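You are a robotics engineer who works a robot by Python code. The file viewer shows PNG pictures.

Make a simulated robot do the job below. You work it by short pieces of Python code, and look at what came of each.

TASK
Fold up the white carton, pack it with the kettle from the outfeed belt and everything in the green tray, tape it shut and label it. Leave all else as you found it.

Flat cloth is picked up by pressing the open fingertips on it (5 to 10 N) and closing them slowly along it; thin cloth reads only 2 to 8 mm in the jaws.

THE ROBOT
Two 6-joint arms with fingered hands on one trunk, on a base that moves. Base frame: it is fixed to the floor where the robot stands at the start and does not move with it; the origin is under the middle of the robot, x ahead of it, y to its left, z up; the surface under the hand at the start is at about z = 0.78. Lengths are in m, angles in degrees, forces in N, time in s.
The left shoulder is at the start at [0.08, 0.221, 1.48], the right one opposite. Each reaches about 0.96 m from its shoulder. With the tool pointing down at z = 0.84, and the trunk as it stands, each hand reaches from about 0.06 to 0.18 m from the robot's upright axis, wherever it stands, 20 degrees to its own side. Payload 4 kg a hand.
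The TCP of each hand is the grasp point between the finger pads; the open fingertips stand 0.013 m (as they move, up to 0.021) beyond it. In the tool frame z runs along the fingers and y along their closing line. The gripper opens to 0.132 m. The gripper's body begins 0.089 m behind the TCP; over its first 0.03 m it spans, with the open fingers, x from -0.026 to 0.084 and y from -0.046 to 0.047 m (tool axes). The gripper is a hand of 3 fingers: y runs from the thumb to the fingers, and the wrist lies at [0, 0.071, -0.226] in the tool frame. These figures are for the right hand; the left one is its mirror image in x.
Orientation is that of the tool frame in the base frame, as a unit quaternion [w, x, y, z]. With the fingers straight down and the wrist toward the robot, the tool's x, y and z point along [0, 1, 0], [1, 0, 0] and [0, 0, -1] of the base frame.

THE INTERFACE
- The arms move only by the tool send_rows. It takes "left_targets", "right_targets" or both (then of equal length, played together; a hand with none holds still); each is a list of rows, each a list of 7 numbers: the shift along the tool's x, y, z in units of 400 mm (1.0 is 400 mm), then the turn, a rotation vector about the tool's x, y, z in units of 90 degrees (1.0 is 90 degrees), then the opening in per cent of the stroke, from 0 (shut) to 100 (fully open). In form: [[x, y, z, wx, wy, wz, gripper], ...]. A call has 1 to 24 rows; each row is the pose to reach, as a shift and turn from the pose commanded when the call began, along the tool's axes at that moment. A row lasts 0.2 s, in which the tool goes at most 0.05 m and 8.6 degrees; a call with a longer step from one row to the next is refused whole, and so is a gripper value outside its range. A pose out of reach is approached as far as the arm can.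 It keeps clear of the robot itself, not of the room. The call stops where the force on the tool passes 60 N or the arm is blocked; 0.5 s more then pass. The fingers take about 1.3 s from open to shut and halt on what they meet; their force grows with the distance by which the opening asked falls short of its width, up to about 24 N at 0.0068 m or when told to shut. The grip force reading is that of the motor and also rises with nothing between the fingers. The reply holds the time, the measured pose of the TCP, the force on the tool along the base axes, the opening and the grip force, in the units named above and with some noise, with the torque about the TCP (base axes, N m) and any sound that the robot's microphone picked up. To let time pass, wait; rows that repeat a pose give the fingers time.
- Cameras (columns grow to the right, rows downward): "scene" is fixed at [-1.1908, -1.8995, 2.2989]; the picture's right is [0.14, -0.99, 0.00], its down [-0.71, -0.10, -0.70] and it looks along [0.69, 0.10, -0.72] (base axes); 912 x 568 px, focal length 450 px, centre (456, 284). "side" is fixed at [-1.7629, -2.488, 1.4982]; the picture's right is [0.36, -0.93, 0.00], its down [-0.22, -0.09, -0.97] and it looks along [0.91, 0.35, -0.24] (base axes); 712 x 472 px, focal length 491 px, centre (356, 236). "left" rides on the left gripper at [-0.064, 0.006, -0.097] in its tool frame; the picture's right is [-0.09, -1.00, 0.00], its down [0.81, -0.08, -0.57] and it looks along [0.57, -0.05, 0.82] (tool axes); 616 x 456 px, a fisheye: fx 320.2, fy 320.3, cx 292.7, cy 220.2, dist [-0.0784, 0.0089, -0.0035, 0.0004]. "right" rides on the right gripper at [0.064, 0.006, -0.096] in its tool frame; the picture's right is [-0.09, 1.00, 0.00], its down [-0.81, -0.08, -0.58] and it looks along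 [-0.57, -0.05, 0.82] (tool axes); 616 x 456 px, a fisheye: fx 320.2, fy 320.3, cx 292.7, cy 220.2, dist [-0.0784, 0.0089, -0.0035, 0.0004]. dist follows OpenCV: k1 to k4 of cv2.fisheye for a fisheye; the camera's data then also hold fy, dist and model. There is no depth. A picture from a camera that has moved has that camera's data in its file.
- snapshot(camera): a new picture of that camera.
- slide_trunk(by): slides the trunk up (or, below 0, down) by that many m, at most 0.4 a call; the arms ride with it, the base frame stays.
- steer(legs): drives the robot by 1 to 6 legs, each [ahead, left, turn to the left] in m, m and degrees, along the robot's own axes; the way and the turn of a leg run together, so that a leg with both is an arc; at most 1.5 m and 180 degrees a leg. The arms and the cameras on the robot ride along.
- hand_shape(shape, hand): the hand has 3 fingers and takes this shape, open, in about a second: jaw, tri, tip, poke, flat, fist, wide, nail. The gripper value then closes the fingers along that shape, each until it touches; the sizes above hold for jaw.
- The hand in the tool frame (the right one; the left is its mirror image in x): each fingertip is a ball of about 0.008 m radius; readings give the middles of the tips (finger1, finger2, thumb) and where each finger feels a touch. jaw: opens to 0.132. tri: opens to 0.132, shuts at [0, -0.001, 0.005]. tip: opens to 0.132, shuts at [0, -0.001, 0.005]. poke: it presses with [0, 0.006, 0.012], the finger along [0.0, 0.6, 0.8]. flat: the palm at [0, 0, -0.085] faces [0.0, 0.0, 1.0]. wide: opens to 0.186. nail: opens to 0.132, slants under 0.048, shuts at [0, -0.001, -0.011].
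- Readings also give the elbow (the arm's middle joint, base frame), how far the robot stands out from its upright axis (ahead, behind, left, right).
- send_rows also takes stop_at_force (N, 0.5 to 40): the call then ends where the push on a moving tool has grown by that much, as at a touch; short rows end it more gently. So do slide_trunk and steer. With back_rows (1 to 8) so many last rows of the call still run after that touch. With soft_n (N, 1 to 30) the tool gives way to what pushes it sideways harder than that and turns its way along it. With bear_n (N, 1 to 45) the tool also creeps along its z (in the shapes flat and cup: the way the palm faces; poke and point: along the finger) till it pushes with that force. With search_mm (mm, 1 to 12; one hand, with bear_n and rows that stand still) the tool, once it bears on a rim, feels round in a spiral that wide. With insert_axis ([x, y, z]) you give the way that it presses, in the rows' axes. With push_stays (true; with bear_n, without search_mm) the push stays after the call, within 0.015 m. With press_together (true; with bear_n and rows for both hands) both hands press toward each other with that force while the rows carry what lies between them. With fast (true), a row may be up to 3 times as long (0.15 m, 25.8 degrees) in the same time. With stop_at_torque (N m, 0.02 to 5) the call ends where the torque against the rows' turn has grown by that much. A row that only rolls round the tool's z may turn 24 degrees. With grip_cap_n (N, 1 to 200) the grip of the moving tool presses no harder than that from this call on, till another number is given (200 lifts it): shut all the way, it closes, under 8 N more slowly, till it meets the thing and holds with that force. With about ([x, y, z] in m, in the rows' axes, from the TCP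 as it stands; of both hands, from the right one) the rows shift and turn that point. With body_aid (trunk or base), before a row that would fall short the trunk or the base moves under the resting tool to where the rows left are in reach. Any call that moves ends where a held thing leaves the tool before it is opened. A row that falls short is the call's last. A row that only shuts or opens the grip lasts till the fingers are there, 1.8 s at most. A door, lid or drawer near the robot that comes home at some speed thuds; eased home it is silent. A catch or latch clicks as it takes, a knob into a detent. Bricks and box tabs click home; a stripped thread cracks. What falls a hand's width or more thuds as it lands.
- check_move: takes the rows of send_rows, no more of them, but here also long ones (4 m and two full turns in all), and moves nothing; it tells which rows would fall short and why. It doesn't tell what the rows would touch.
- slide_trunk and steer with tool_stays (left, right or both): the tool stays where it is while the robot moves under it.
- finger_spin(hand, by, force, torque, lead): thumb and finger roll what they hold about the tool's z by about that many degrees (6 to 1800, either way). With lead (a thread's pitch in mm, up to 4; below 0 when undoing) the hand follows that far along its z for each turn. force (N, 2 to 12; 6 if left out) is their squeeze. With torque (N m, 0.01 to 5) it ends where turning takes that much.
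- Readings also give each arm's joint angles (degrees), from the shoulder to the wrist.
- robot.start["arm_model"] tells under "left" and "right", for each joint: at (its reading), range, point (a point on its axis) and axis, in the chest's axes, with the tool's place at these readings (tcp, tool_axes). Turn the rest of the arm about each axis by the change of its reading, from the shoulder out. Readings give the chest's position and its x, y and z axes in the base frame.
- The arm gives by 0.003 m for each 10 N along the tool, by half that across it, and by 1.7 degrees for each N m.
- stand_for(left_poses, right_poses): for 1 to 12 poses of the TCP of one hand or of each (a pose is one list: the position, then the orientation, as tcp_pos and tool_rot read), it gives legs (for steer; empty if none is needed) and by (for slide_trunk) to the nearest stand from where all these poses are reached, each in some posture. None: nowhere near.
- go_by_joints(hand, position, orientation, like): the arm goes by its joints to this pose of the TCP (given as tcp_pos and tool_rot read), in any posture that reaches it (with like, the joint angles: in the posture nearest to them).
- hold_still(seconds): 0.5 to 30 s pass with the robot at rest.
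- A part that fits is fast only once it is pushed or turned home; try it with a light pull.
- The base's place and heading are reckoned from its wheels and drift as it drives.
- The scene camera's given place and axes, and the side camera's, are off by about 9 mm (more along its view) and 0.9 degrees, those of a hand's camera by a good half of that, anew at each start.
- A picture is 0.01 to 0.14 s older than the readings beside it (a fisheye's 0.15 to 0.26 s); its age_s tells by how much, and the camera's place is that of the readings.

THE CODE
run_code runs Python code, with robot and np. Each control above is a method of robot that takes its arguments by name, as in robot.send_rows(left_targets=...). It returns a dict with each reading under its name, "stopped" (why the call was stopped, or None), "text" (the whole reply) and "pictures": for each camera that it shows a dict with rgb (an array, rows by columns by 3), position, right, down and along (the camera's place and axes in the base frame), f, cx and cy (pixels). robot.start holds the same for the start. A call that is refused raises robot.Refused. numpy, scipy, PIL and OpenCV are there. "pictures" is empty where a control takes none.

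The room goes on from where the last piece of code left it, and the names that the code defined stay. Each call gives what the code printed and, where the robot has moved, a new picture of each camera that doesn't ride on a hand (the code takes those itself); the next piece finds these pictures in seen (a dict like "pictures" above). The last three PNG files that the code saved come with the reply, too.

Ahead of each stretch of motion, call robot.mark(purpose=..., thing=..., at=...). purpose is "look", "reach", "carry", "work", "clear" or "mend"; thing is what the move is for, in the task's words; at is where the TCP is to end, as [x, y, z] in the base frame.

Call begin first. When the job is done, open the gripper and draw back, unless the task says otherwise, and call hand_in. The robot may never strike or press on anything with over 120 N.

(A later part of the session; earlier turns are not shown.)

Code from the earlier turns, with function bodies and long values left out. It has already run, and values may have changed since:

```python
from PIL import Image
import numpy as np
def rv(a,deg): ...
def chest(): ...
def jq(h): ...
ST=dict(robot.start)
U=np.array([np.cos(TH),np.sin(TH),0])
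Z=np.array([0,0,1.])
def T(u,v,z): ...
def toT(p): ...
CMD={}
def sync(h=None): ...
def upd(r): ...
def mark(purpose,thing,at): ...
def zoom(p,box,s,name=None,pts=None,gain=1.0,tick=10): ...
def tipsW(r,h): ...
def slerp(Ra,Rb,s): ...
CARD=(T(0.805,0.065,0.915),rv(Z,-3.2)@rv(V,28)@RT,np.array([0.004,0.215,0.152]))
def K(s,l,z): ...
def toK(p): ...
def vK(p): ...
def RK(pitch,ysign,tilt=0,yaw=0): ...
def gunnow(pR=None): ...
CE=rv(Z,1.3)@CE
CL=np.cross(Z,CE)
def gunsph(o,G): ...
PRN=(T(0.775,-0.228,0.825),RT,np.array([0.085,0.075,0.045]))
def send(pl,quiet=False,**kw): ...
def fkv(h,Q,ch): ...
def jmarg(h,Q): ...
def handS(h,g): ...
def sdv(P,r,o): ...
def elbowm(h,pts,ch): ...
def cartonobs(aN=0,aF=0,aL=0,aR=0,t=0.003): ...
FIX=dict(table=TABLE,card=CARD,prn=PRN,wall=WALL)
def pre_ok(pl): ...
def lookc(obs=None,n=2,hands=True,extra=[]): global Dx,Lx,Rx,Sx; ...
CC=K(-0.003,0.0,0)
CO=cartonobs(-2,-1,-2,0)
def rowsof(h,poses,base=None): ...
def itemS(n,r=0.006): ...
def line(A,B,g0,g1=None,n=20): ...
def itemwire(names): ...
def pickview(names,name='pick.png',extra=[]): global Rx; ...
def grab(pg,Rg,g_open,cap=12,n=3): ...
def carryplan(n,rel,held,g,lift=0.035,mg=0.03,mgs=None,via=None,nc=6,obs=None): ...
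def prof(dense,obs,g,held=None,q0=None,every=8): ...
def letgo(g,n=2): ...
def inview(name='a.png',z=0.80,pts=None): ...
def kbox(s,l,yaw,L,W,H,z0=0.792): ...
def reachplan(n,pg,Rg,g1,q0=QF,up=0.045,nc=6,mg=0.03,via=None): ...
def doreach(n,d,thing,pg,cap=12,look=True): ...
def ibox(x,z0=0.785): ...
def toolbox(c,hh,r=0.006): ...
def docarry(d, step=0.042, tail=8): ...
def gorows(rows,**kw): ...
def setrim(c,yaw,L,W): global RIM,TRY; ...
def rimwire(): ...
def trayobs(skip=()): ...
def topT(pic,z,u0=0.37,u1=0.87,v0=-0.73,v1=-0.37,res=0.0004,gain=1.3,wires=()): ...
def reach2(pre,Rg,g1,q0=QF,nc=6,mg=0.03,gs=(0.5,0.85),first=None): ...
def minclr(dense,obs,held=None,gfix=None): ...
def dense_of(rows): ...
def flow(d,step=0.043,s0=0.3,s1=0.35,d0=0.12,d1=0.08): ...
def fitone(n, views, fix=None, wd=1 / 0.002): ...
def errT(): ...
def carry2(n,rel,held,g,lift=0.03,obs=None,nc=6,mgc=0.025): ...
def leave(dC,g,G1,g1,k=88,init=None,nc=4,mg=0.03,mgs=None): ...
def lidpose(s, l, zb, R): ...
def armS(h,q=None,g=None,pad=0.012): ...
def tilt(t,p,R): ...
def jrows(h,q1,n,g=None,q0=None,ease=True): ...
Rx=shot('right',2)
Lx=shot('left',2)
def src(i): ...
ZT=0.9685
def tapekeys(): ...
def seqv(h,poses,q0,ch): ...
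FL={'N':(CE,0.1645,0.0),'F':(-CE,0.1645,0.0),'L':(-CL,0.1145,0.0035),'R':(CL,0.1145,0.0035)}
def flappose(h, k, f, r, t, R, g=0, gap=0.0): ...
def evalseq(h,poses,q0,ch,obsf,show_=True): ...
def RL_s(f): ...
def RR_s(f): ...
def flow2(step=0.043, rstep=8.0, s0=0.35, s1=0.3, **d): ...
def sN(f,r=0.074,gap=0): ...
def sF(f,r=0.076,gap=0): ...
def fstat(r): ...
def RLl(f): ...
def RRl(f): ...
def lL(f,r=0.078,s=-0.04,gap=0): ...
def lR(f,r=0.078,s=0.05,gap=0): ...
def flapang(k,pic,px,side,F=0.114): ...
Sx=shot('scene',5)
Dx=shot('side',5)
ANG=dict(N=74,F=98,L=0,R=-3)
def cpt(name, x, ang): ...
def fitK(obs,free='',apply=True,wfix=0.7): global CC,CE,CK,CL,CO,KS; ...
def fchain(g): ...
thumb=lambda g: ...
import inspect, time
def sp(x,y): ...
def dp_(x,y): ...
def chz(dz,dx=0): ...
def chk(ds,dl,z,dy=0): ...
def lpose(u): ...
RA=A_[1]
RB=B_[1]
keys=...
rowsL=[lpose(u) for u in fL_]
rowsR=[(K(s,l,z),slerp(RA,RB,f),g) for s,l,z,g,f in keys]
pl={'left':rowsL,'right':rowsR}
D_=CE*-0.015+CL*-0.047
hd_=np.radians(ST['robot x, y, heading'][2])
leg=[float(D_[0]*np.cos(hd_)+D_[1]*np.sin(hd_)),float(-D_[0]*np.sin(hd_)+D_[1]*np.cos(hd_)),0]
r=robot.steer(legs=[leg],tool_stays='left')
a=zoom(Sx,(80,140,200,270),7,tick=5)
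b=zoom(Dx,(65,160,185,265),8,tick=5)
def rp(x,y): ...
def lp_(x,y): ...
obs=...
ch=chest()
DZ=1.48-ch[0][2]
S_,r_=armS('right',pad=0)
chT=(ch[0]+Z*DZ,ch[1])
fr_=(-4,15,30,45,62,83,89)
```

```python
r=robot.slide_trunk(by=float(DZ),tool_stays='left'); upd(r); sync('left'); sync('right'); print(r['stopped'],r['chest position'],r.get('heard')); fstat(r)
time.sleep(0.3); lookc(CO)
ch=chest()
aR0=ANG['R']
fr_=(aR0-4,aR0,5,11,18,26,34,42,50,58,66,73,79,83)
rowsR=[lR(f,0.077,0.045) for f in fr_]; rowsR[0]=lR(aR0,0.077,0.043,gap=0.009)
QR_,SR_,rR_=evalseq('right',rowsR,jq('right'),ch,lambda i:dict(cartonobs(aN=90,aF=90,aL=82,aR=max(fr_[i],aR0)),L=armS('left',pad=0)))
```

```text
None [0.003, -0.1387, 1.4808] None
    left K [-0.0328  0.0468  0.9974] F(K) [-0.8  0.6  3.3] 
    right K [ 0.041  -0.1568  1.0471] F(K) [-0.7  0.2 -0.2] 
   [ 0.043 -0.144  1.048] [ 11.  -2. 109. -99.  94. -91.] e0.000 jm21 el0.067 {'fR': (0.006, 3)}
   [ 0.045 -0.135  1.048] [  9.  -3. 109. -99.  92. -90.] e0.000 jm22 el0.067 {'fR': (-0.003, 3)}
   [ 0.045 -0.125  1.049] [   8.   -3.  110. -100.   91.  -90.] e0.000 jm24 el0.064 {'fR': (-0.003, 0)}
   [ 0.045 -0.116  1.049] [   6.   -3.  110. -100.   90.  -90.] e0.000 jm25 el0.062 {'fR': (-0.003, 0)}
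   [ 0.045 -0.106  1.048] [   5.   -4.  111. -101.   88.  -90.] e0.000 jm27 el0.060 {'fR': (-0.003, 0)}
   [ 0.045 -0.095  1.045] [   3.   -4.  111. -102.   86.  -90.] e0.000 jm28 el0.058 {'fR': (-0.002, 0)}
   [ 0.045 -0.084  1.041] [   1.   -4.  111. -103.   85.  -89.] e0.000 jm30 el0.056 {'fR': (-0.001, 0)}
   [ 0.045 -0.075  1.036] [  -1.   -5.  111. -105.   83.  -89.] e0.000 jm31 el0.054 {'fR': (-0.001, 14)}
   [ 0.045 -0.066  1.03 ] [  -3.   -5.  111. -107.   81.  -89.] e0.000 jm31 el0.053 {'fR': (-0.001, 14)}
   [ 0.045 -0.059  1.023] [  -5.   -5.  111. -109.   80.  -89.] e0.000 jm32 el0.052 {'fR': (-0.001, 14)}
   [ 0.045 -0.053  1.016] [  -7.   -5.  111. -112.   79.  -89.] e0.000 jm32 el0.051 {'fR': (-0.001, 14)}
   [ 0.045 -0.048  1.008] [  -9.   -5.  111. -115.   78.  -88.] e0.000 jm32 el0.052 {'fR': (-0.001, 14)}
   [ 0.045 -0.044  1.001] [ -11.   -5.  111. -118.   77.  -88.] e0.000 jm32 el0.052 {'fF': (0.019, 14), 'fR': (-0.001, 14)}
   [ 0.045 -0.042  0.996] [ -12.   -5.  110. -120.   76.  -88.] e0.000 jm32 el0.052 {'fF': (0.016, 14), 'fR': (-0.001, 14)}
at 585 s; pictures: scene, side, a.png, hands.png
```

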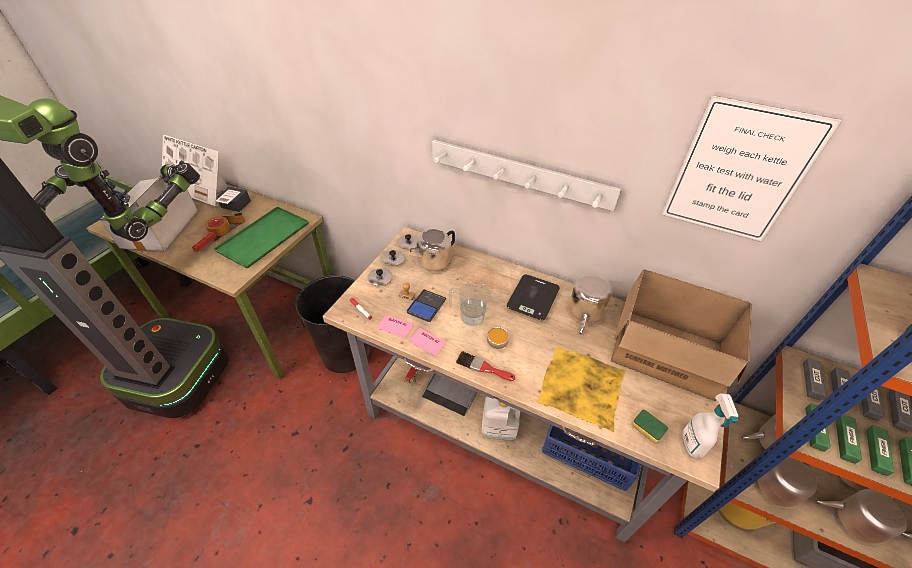

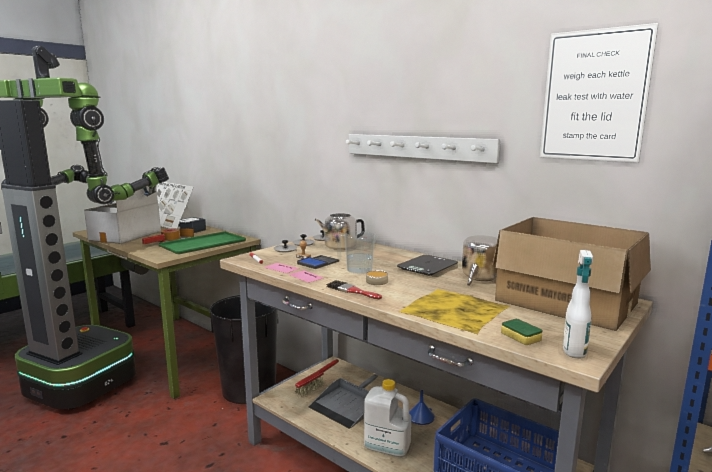

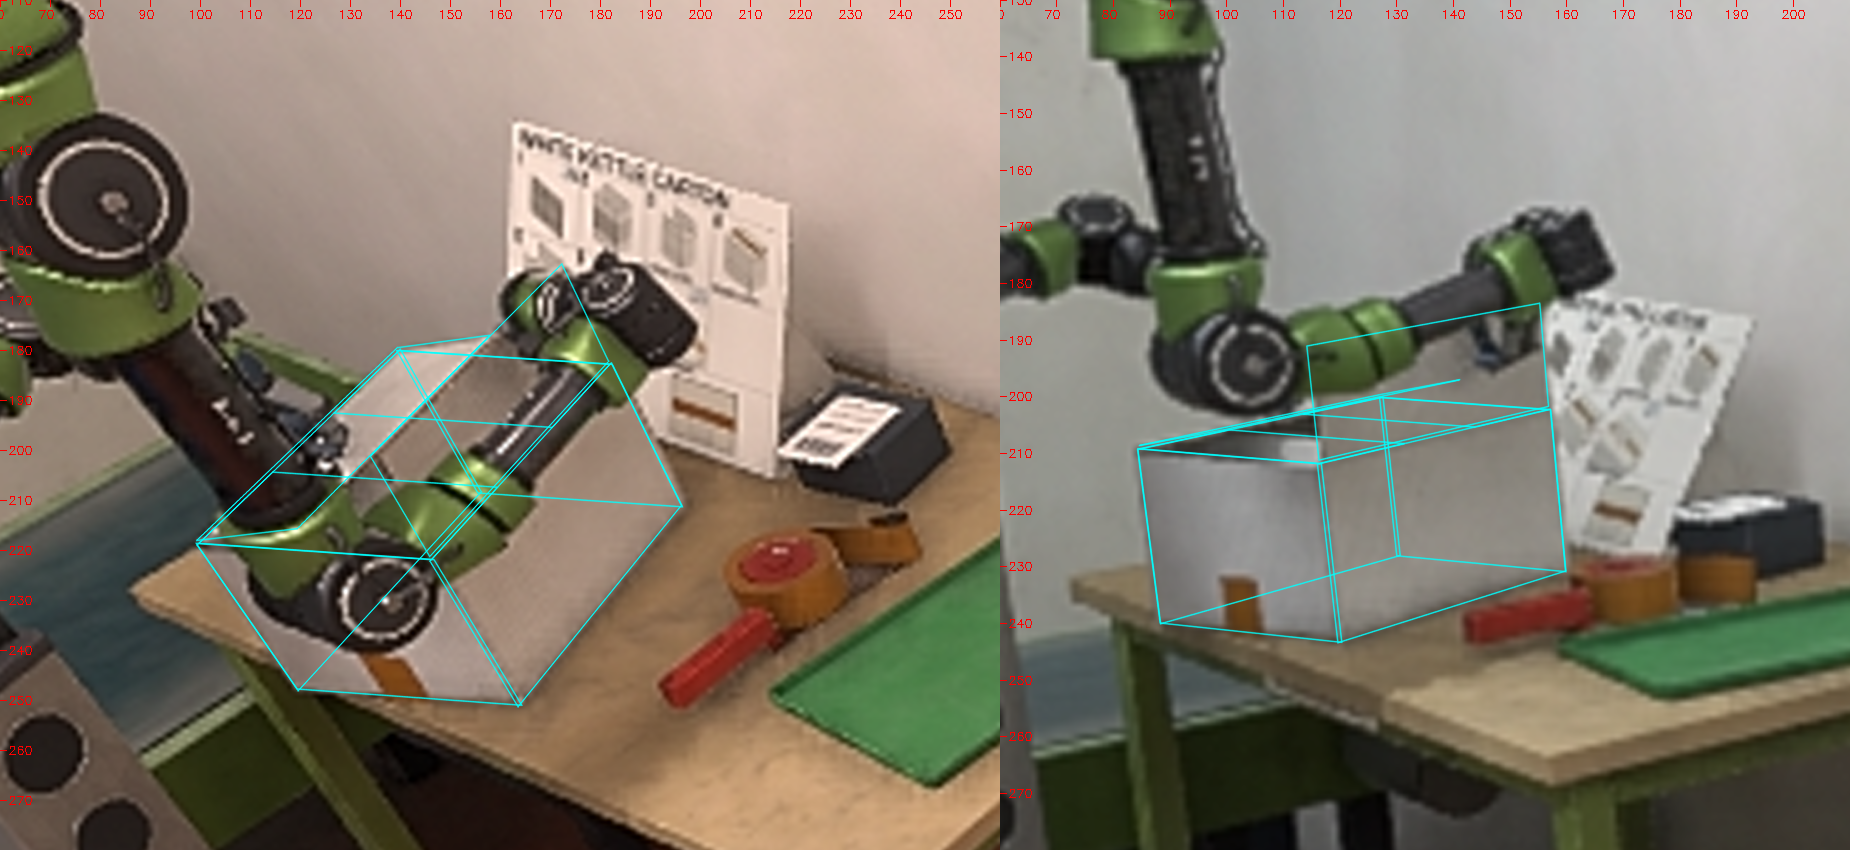

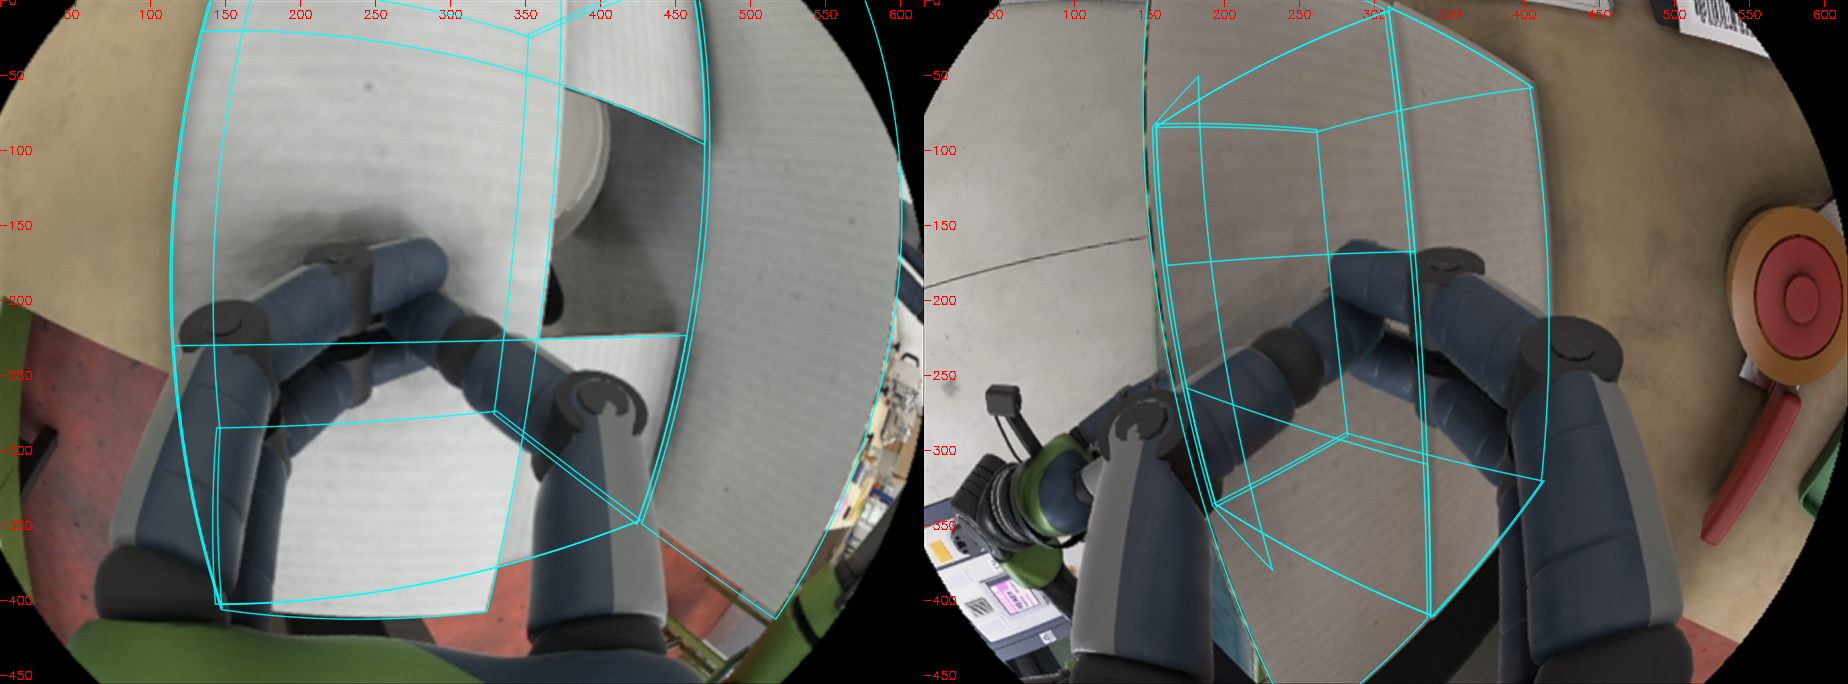

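```python
print([toK(x).round(4) for x in tipsW(ST,'left')])
pL,RL_=CMD['left']; eL=(K(-0.036,0.044,0.985),RLl(88))
n=len(rowsR); rowsL=[(pL+(eL[0]-pL)*u,slerp(RL_,eL[1],u),0) for u in np.clip(np.arange(1,n+1)/3,0,1)]
pl={'left':rowsL,'right':rowsR}
if pre_ok(pl):
    mark('work','right long top flap of the white carton',rowsR[-1][0])
    r=send(pl,quiet=True); fstat(r); print(r.get('heard'),r.get('right_touch'),r.get('left_touch'),[toK(x).round(4) for x in tipsW(r,'left')],[toK(x).round(4) for x in tipsW(r,'right')])
    time.sleep(0.3); lookc(cartonobs(aN=90,aF=90,aL=87,aR=82))
```

```text
[array([-0.02  ,  0.048 ,  0.9983]), array([-0.0424,  0.0442,  0.9898]), array([-0.0324,  0.0468,  0.9962])]
    left K [-0.0374  0.0431  0.9835] F(K) [0.7 1.8 3. ] 
    right K [ 0.0455 -0.0437  0.9985] F(K) [ 1.4 -4.7  4.3] [None, None, [-0.0059, -0.0438, -0.0348]]
None [None, None, [-0.0059, -0.0438, -0.0348]] None [array([-0.0247,  0.0444,  0.9843]), array([-0.0471,  0.0405,  0.9759]), array([-0.0371,  0.0431,  0.9823])] [array([ 0.0586, -0.0477,  0.9972]), array([ 0.0366, -0.0441,  0.9884]), array([ 0.0463, -0.0412,  0.9976])]
at 596 s; pictures: scene, side, a.png, hands.png
```

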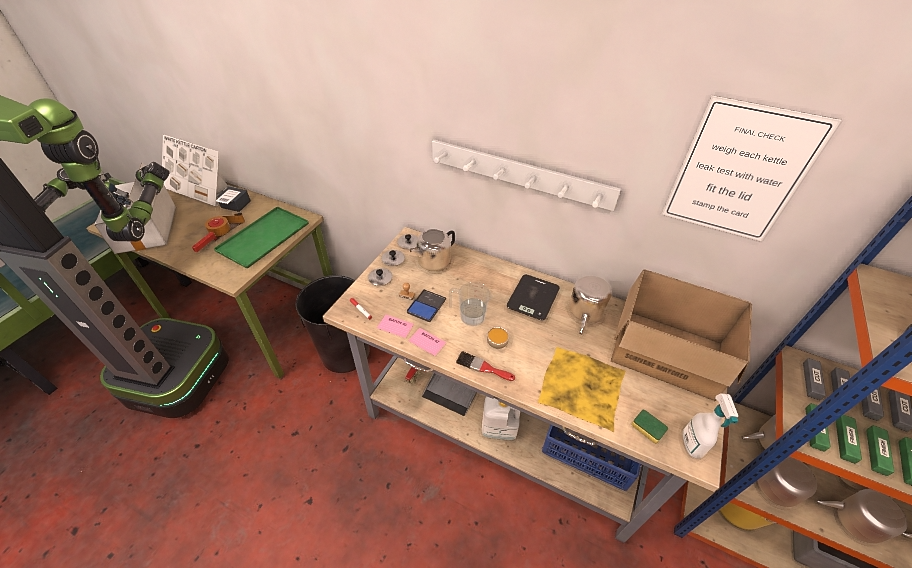

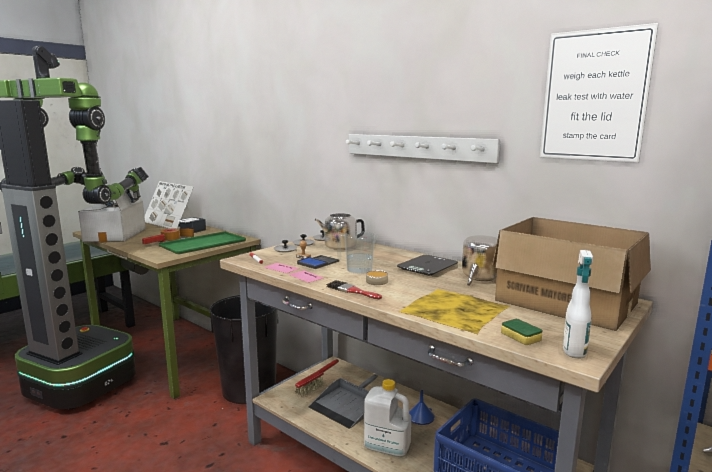

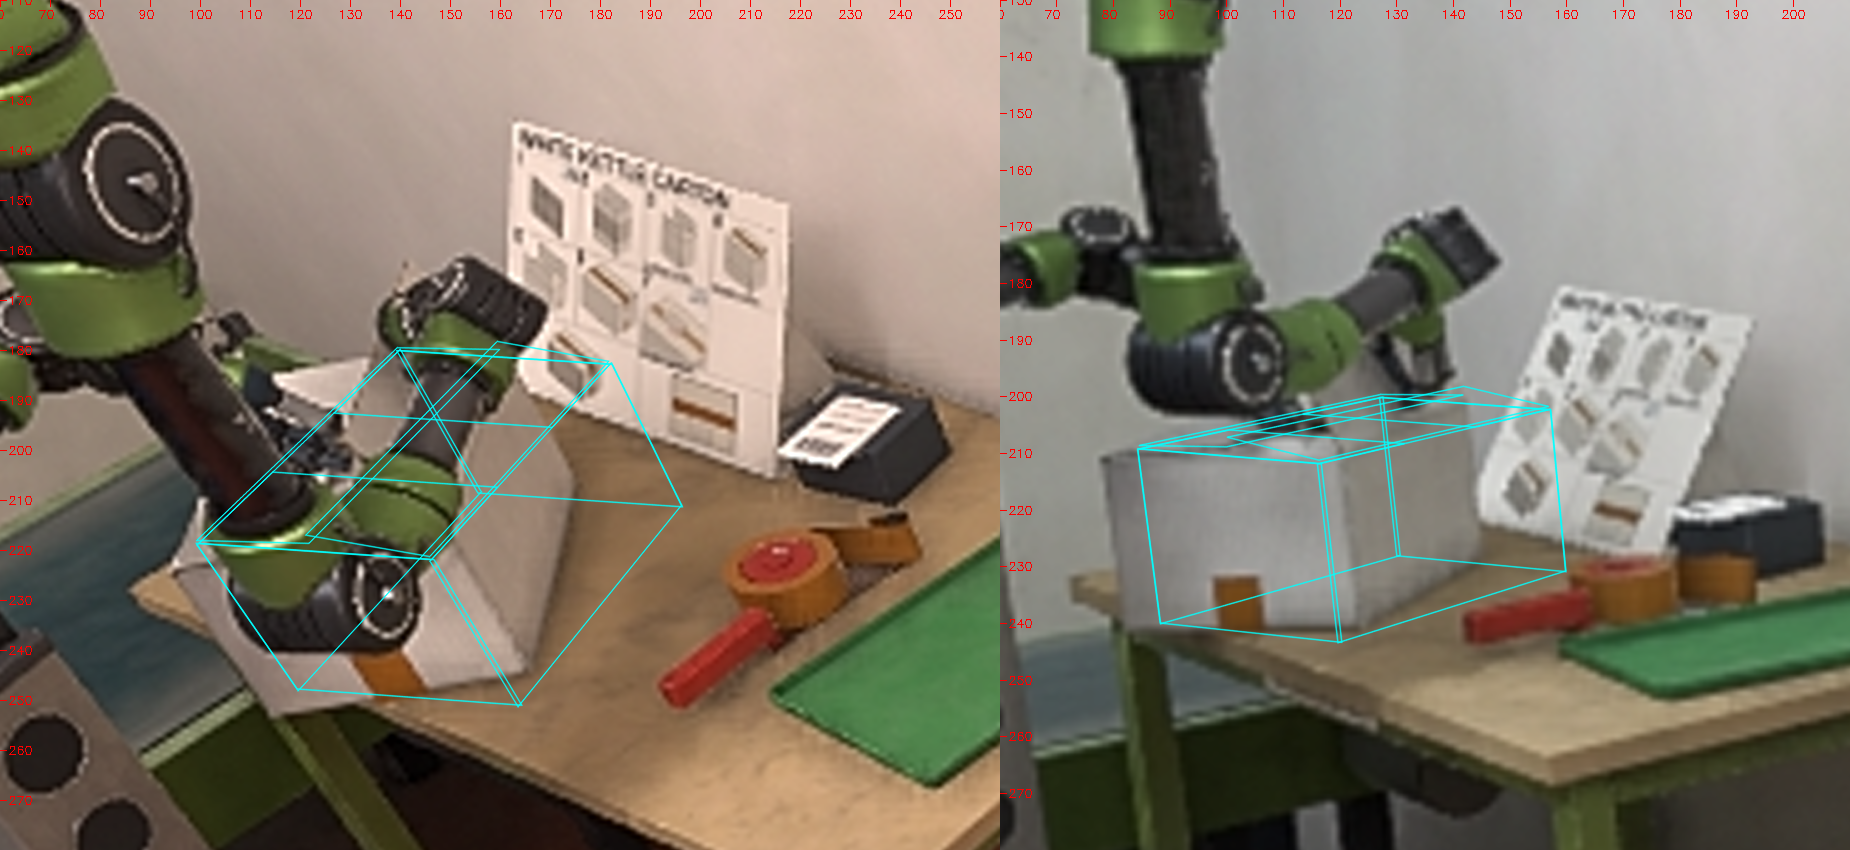

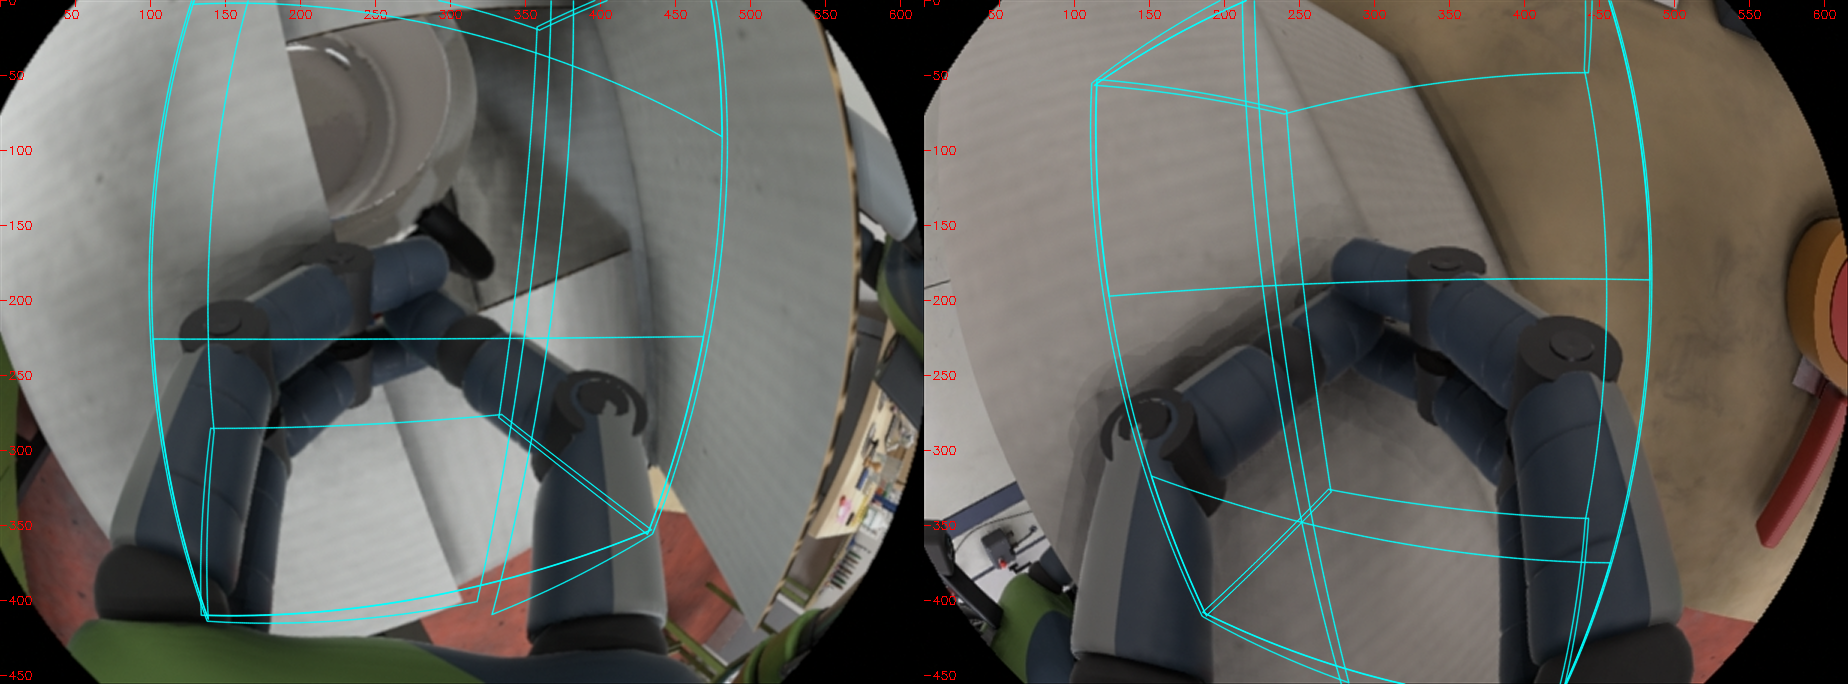

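```python
a=zoom(Sx,(80,140,200,270),7,tick=5); b=zoom(Dx,(65,160,185,265),8,tick=5)
Image.fromarray(np.hstack([a[:840],b[:840]])).save('b.png')
Image.fromarray(np.hstack([zoom(Lx,(0,0,616,456),1.5,tick=50),zoom(Rx,(0,0,616,456),1.5,tick=50)])).save('hands.png')
```

```text
at 596 s; pictures: b.png, hands.png
```

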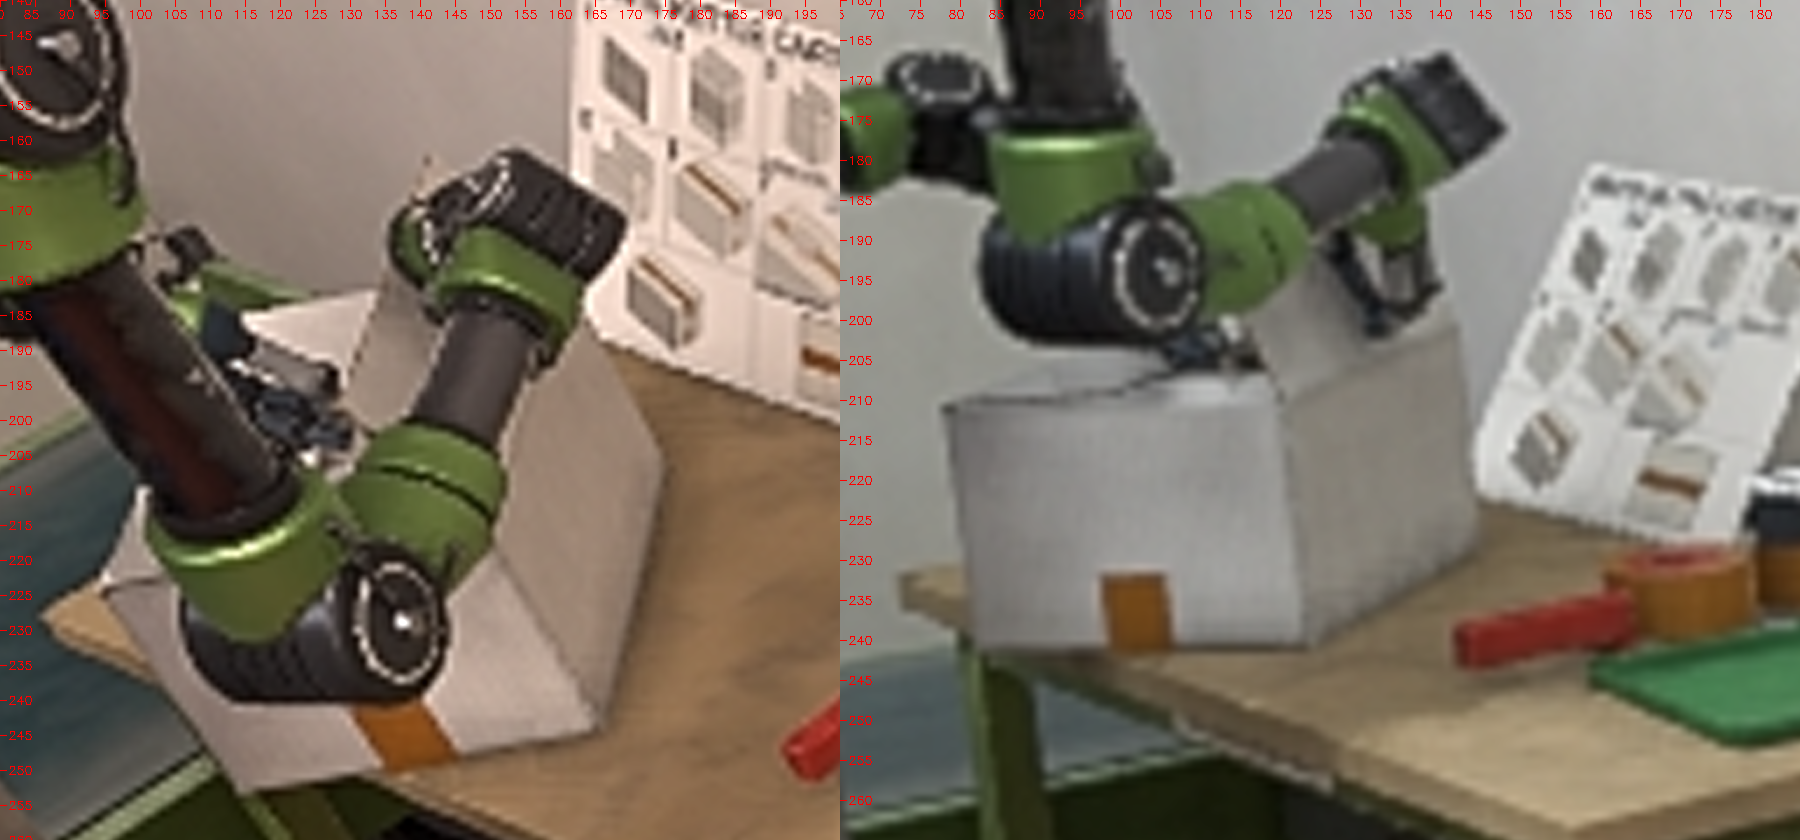

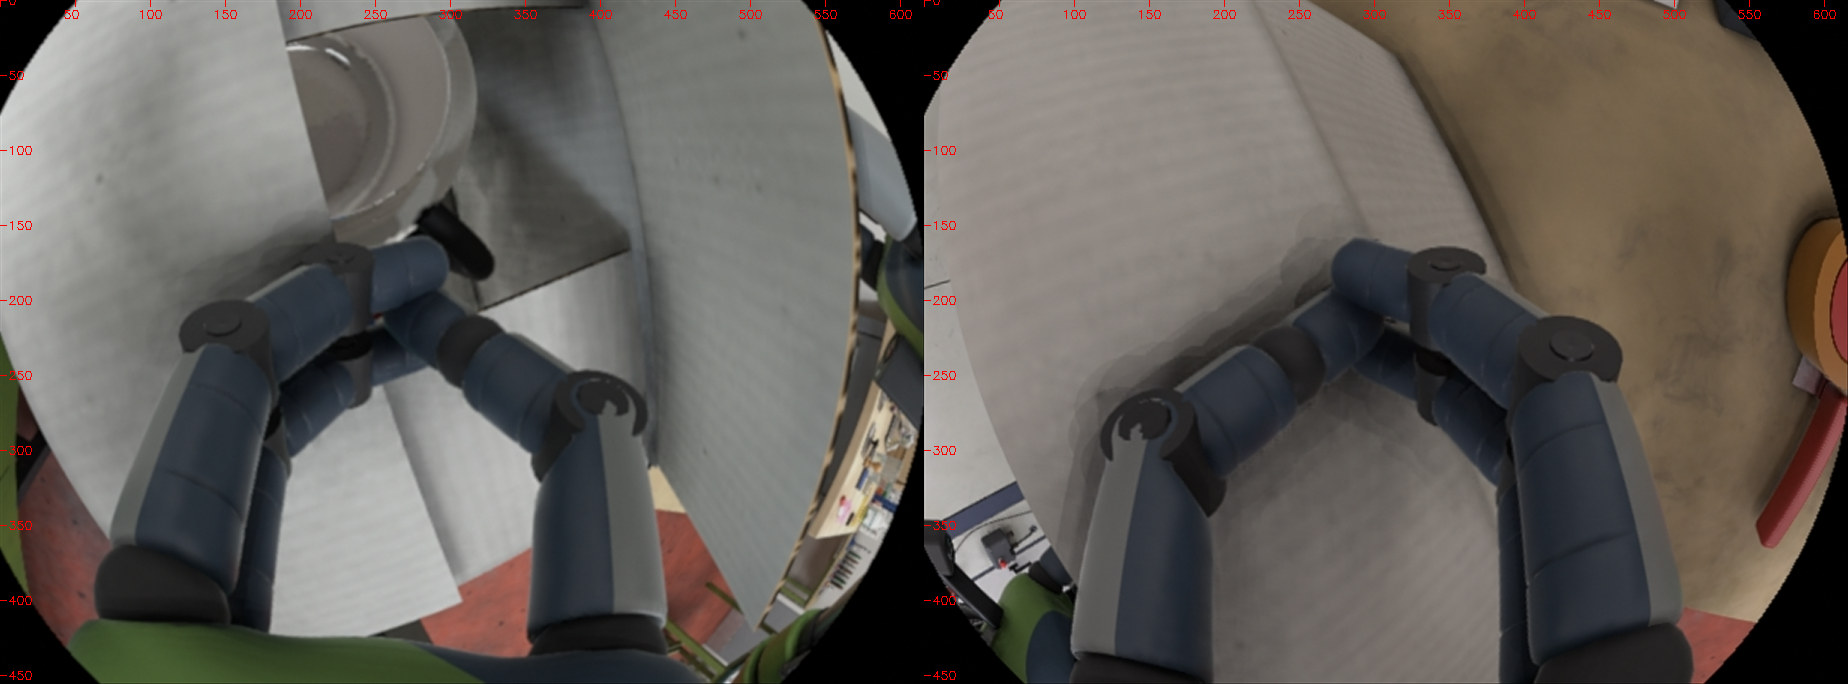

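```python
KOLD=(CC.copy(),CE.copy(),CL.copy())
obs=[(Sx,'bNR',*sp(598,728)),(Sx,'bNL',*sp(245,793)),(Sx,'bFR',*sp(664,465)),(Sx,'hNL',*sp(102,588)),(Sx,'tRF',*sp(427,160)),
(Dx,'bNL',*dp_(974,645)),(Dx,'bNR',*dp_(1310,647)),(Dx,'hNL',*dp_(946,408)),(Dx,'hNR',*dp_(1279,405)),(Dx,'bFR',*dp_(1479,539)),(Dx,'hFR',*dp_(1456,328)),
(Lx,'tLN',*lp_(461,601)),(Lx,'hNR',*lp_(652,467)),(Lx,'tRN',*lp_(757,633)),(Rx,'bFR',*rp(1392,52))]
ANG.update(L=85,R=20); fitK(obs,'LR'); fitK(obs,'LR')
sync('left'); sync('right'); fstat(ST); print([toK(x).round(4) for x in tipsW(ST,'left')],[toK(x).round(4) for x in tipsW(ST,'right')])
print('corners T',[toT(K(s,l,0.78)).round(3) for s in (-0.1655,0.1655) for l in (0.1155,-0.1155)], 'table',toT(FIX['table'][0]),FIX['table'][2])
lookc(CO)
```

```text
shift [-0.0039  0.0692 21.0559] {'N': 90.0, 'F': 90.0, 'L': 85.2, 'R': 20.9} rms 0.85 [array([0.1, 0.5]), array([-0.4,  0.2])]
[('tRF', [-0.2, -2.3])]
CC [0.428  0.0533 0.    ] yaw 38.8
shift [ 0. -0. -0.] {'N': 90.0, 'F': 90.0, 'L': 85.2, 'R': 20.9} rms 0.85 [array([0.1, 0.5]), array([-0.4,  0.2])]
[('tRF', [-0.2, -2.3])]
CC [0.428  0.0533 0.    ] yaw 38.8
    left K [-0.0407 -0.0123  0.9835] F(K) [1.3 1.4 3. ] 
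    right K [ 0.0056 -0.1232  0.9985] F(K) [-0.4 -4.9  4.3] [None, None, [-0.0059, -0.0438, -0.0348]]
[array([-0.0283, -0.0157,  0.9843]), array([-0.0507, -0.0113,  0.9759]), array([-0.0404, -0.0125,  0.9823])] [array([ 0.0163, -0.1316,  0.9972]), array([-0.0029, -0.1203,  0.9884]), array([ 0.0072, -0.1211,  0.9976])]
corners T [array([0.227, 0.039, 0.78 ]), array([ 0.372, -0.14 ,  0.78 ]), array([0.485, 0.247, 0.78 ]), array([0.629, 0.067, 0.78 ])] table [ 0.593 -0.195  0.765] [0.325 0.512 0.015]
at 603 s; pictures: a.png, hands.png
```

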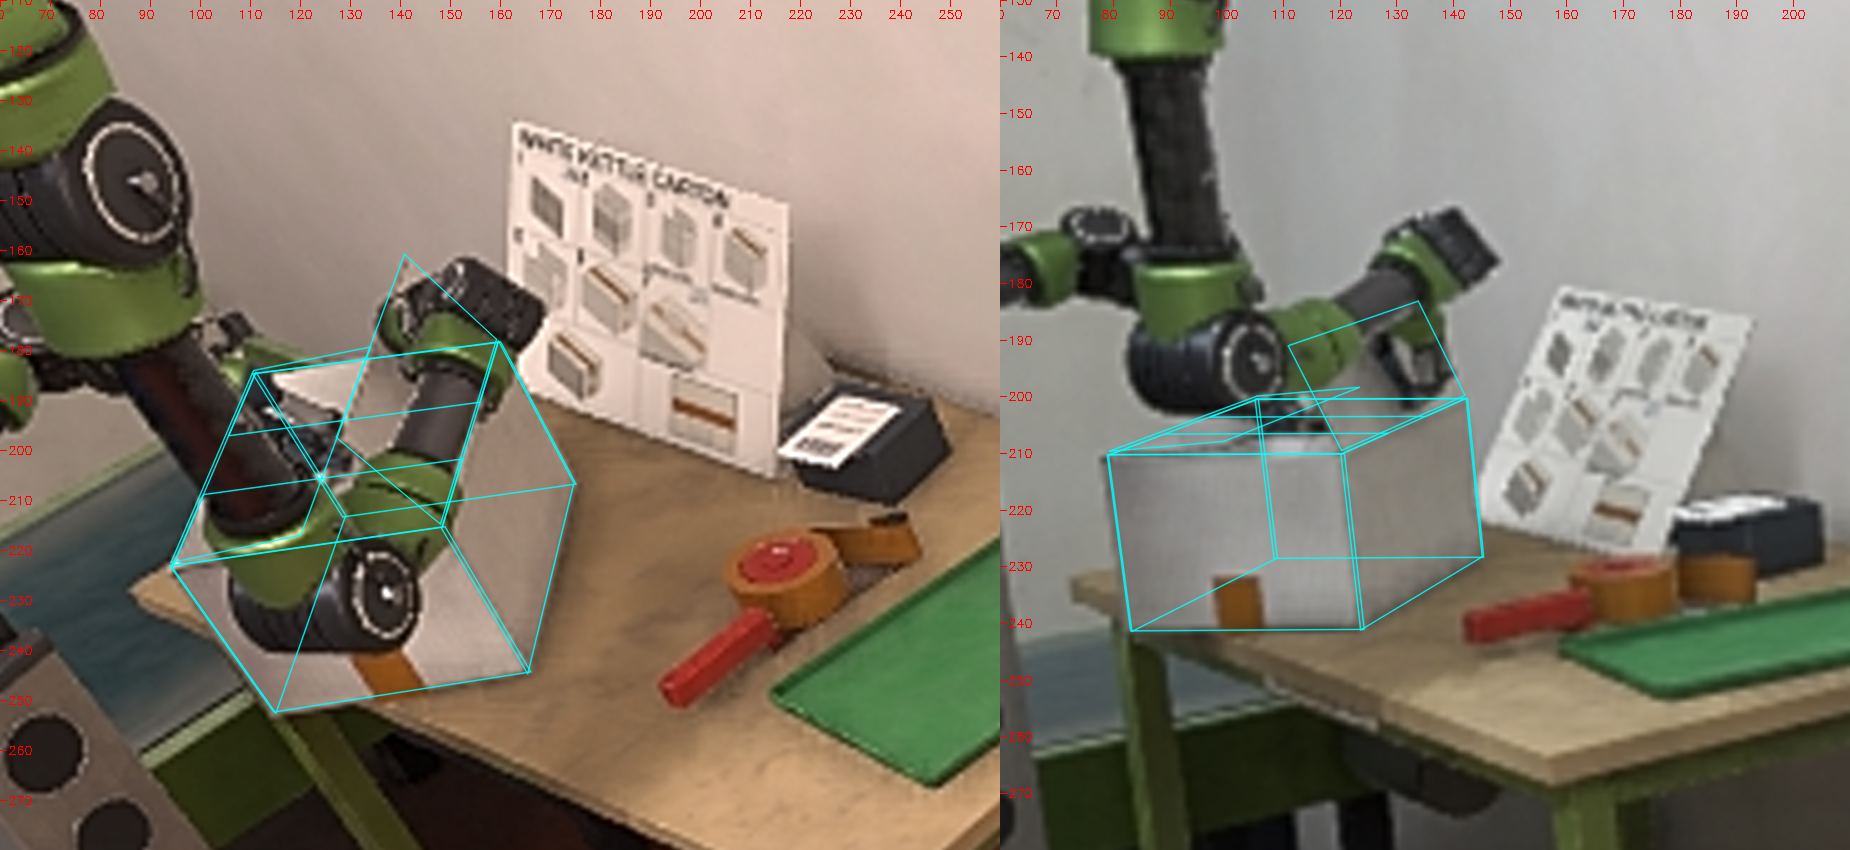

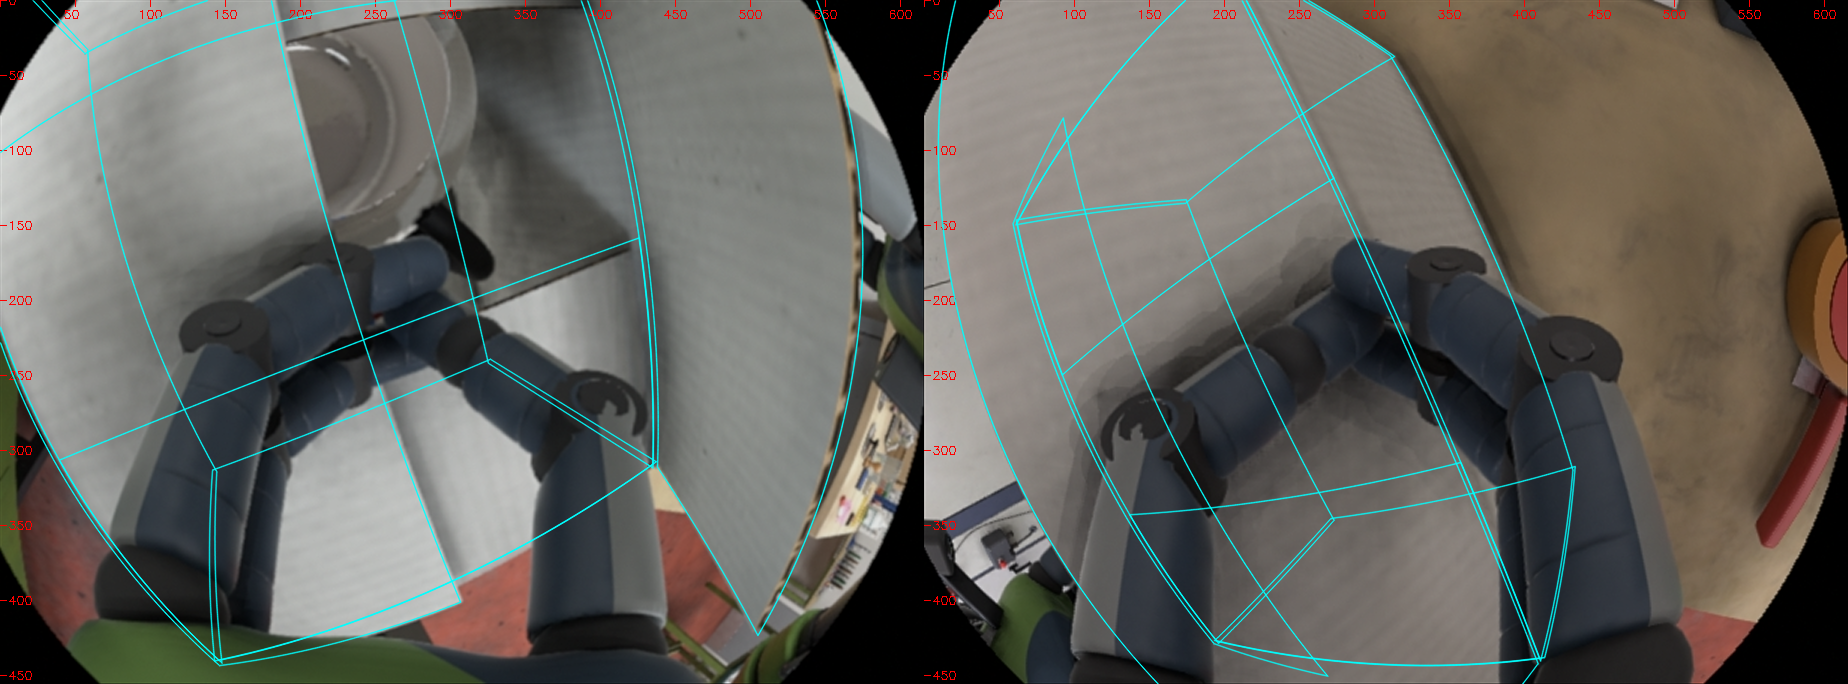

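```python
ch=chest(); KNOW=(CC.copy(),CE.copy(),CL.copy())
def setK(c,yaw=None):
    global CC,CE,CL
    if yaw is None: CC,CE,CL=[x.copy() for x in c]
    else: CC=np.array(c)*[1,1,0]; CE=rv(Z,yaw)@U; CL=np.cross(Z,CE)
    FL.update({'N':(CE,0.1645,0.0),'F':(-CE,0.1645,0.0),'L':(-CL,0.1145,0.0035),'R':(CL,0.1145,0.0035)})
for u_,v_,y_ in ((0.453,-0.011,17.8),(0.453,-0.011,10),(0.453,-0.011,4),(0.453,-0.011,24),(0.46,-0.03,10),(0.46,-0.03,17),(0.447,0.01,10),(0.447,0.01,17),(0.447,0.01,24),(0.44,0.03,10),(0.44,0.03,20)):
    setK(T(u_,v_,0),y_); tp=tapekeys()
    Q,E=seqv('right',tp,[-6,28,64,-86,43,-35],ch); _,_,pts,_=fkv('right',Q,ch)
    LH=[lL(85,0.078,-0.034)[:2],(K(-0.058,0,ZT+0.012),RK(66,1,-4)),(K(-0.04,0.086,ZT+0.012),RK(66,1,28))]
    Ql,El=seqv('left',LH,[-16,-25,111,59,-51,84],ch); _,_,pl_,_=fkv('left',Ql,ch)
    gc=min(sdv(gunsph(*gunnow((p,R)))[0][None],gunsph(*gunnow((p,R)))[1],CARD).min() for p,R,_ in tp[:4])
    print(u_,v_,y_,'R e%.3f'%E.max(),jmarg('right',Q).min(0).round(),'el%.3f'%elbowm('right',pts,ch).min(),'L',jmarg('left',Ql).min().round(),'el%.3f'%elbowm('left',pl_,ch).min(),'gun-card %.3f'%gc,'near corner u %.3f'%toT(K(-0.1655,0.1155,0))[0])
setK(KNOW)
for s_ in (0.05,0.07,0.09):
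  for tl,yw in ((38,-21),(38,-10),(45,-10),(30,-15)):
    R_=RK(68,1,tl,yw); S_,r_=handS('left',0); W_=S_@R_.T; off=(W_@CL-r_); i=off.argmin()
    p_=K(s_,0.1165-off[i],0.925); print(s_,tl,yw,'contact sphere',i,vK(W_[i]).round(3),end=' ')
    _=evalseq('left',[(p_,R_,0)],jq('left'),ch,lambda i:dict(cartonobs(aN=90,aF=90,aL=45,aR=21),table=FIX['table']))
```

```text
0.453 -0.011 17.8 R e0.000 [93. 23. 12. 79. 19. 38.] el0.045 L 14.0 el0.007 gun-card 0.086 near corner u 0.260
0.453 -0.011 10 R e0.000 [48. 23. 23. 76. 39. -1.] el0.050 L 13.0 el0.012 gun-card 0.076 near corner u 0.270
0.453 -0.011 4 R e0.000 [ 26.  26.  28.  72.  41. -27.] el0.055 L 13.0 el0.020 gun-card 0.072 near corner u 0.280
0.453 -0.011 24 R e0.000 [97. 27. -0. 81.  2. 55.] el0.016 L 13.0 el0.012 gun-card 0.096 near corner u 0.255
0.46 -0.03 10 R e0.000 [62. 21. 23. 76. 35. 10.] el0.048 L 15.0 el0.020 gun-card 0.069 near corner u 0.277
0.46 -0.03 17 R e0.000 [101.  23.  13.  79.  11.  45.] el0.045 L 15.0 el0.021 gun-card 0.077 near corner u 0.268
0.447 0.01 10 R e0.000 [39. 25. 23. 76. 41. -8.] el0.052 L 12.0 el0.005 gun-card 0.082 near corner u 0.264
0.447 0.01 17 R e0.000 [72. 24. 13. 79. 30. 24.] el0.046 L 12.0 el-0.005 gun-card 0.091 near corner u 0.255
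0.447 0.01 24 R e0.000 [95. 27. -2. 82. 11. 48.] el0.056 L 13.0 el-0.007 gun-card 0.103 near corner u 0.249
0.44 0.03 10 R e0.000 [ 33.  28.  23.  75.  43. -14.] el0.053 L 11.0 el0.000 gun-card 0.089 near corner u 0.257
0.44 0.03 20 R e0.000 [73. 25.  7. 81. 29. 27.] el0.056 L 11.0 el-0.019 gun-card 0.103 near corner u 0.245
0.05 38 -21 contact sphere 4 [-0.016 -0.006  0.05 ]    [0.05  0.135 0.925] [  44.  -12.   98.   79. -109.   65.] e0.000 jm6 el0.017 {'cL': (-0.001, 0), 'fF': (0.009, 3), 'fL': (0.002, 4)}
0.05 38 -10 contact sphere 4 [-0.015 -0.009  0.05 ]    [0.05  0.138 0.925] [ 46. -18. 103.  80. -99.  66.] e0.000 jm15 el-0.008 {'cL': (0.002, 3), 'fF': (0.009, 3), 'fL': (0.002, 4)}
0.05 45 -10 contact sphere 0 [ 0.    -0.009  0.003]    [0.05  0.134 0.925] [  47.  -16.   98.   85. -102.   66.] e0.000 jm13 el0.000 {'cL': (-0.001, 0), 'fF': (0.009, 3), 'fL': (0.004, 4)}
0.05 30 -15 contact sphere 4 [-0.017 -0.014  0.048]    [0.05  0.143 0.925] [  43.  -17.  106.   72. -102.   66.] e0.000 jm13 el-0.004 {'cL': (0.003, 4), 'fF': (0.011, 3), 'fL': (0.001, 4)}
0.07 38 -21 contact sphere 4 [-0.016 -0.006  0.05 ]    [0.07  0.135 0.925] [  43.   -9.   96.   79. -108.   66.] e0.000 jm7 el0.030 {'cL': (-0.001, 0), 'fF': (0.004, 3), 'fL': (0.002, 4)}
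0.07 38 -10 contact sphere 4 [-0.015 -0.009  0.05 ]    [0.07  0.138 0.925] [ 44. -15. 101.  80. -98.  67.] e0.000 jm16 el0.004 {'cL': (0.002, 3), 'fF': (0.005, 4), 'fL': (0.002, 4)}
0.07 45 -10 contact sphere 0 [ 0.    -0.009  0.003]    [0.07  0.134 0.925] [  46.  -13.   95.   86. -101.   66.] e0.000 jm14 el0.012 {'cL': (-0.001, 0), 'fF': (0.006, 3), 'fL': (0.004, 4)}
0.07 30 -15 contact sphere 4 [-0.017 -0.014  0.048]    [0.07  0.143 0.925] [  42.  -14.  104.   73. -101.   67.] e0.000 jm14 el0.009 {'cL': (0.003, 4), 'fF': (0.004, 4), 'fL': (0.001, 4)}
0.09 38 -21 contact sphere 4 [-0.016 -0.006  0.05 ]    [0.09  0.135 0.925] [  42.   -6.   93.   79. -107.   66.] e0.000 jm7 el0.044 {'cL': (-0.001, 0), 'fF': (0.004, 3), 'fL': (0.002, 4)}
0.09 38 -10 contact sphere 4 [-0.015 -0.009  0.05 ]    [0.09  0.138 0.925] [ 43. -12.  98.  80. -97.  68.] e0.000 jm17 el0.017 {'cL': (0.002, 3), 'fF': (0.005, 4), 'fL': (0.002, 4)}
0.09 45 -10 contact sphere 0 [ 0.    -0.009  0.003]    [0.09  0.134 0.925] [  45.  -10.   93.   86. -100.   67.] e0.000 jm15 el0.024 {'cL': (-0.001, 0), 'fF': (0.006, 3), 'fL': (0.004, 4)}
0.09 30 -15 contact sphere 4 [-0.017 -0.014  0.048]    [0.09  0.143 0.925] [  41.  -11.  101.   73. -100.   68.] e0.000 jm14 el0.023 {'cL': (0.003, 4), 'fF': (0.004, 4), 'fL': (0.001, 4)}
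at 603 s; pictures: none, as the robot has not moved
```

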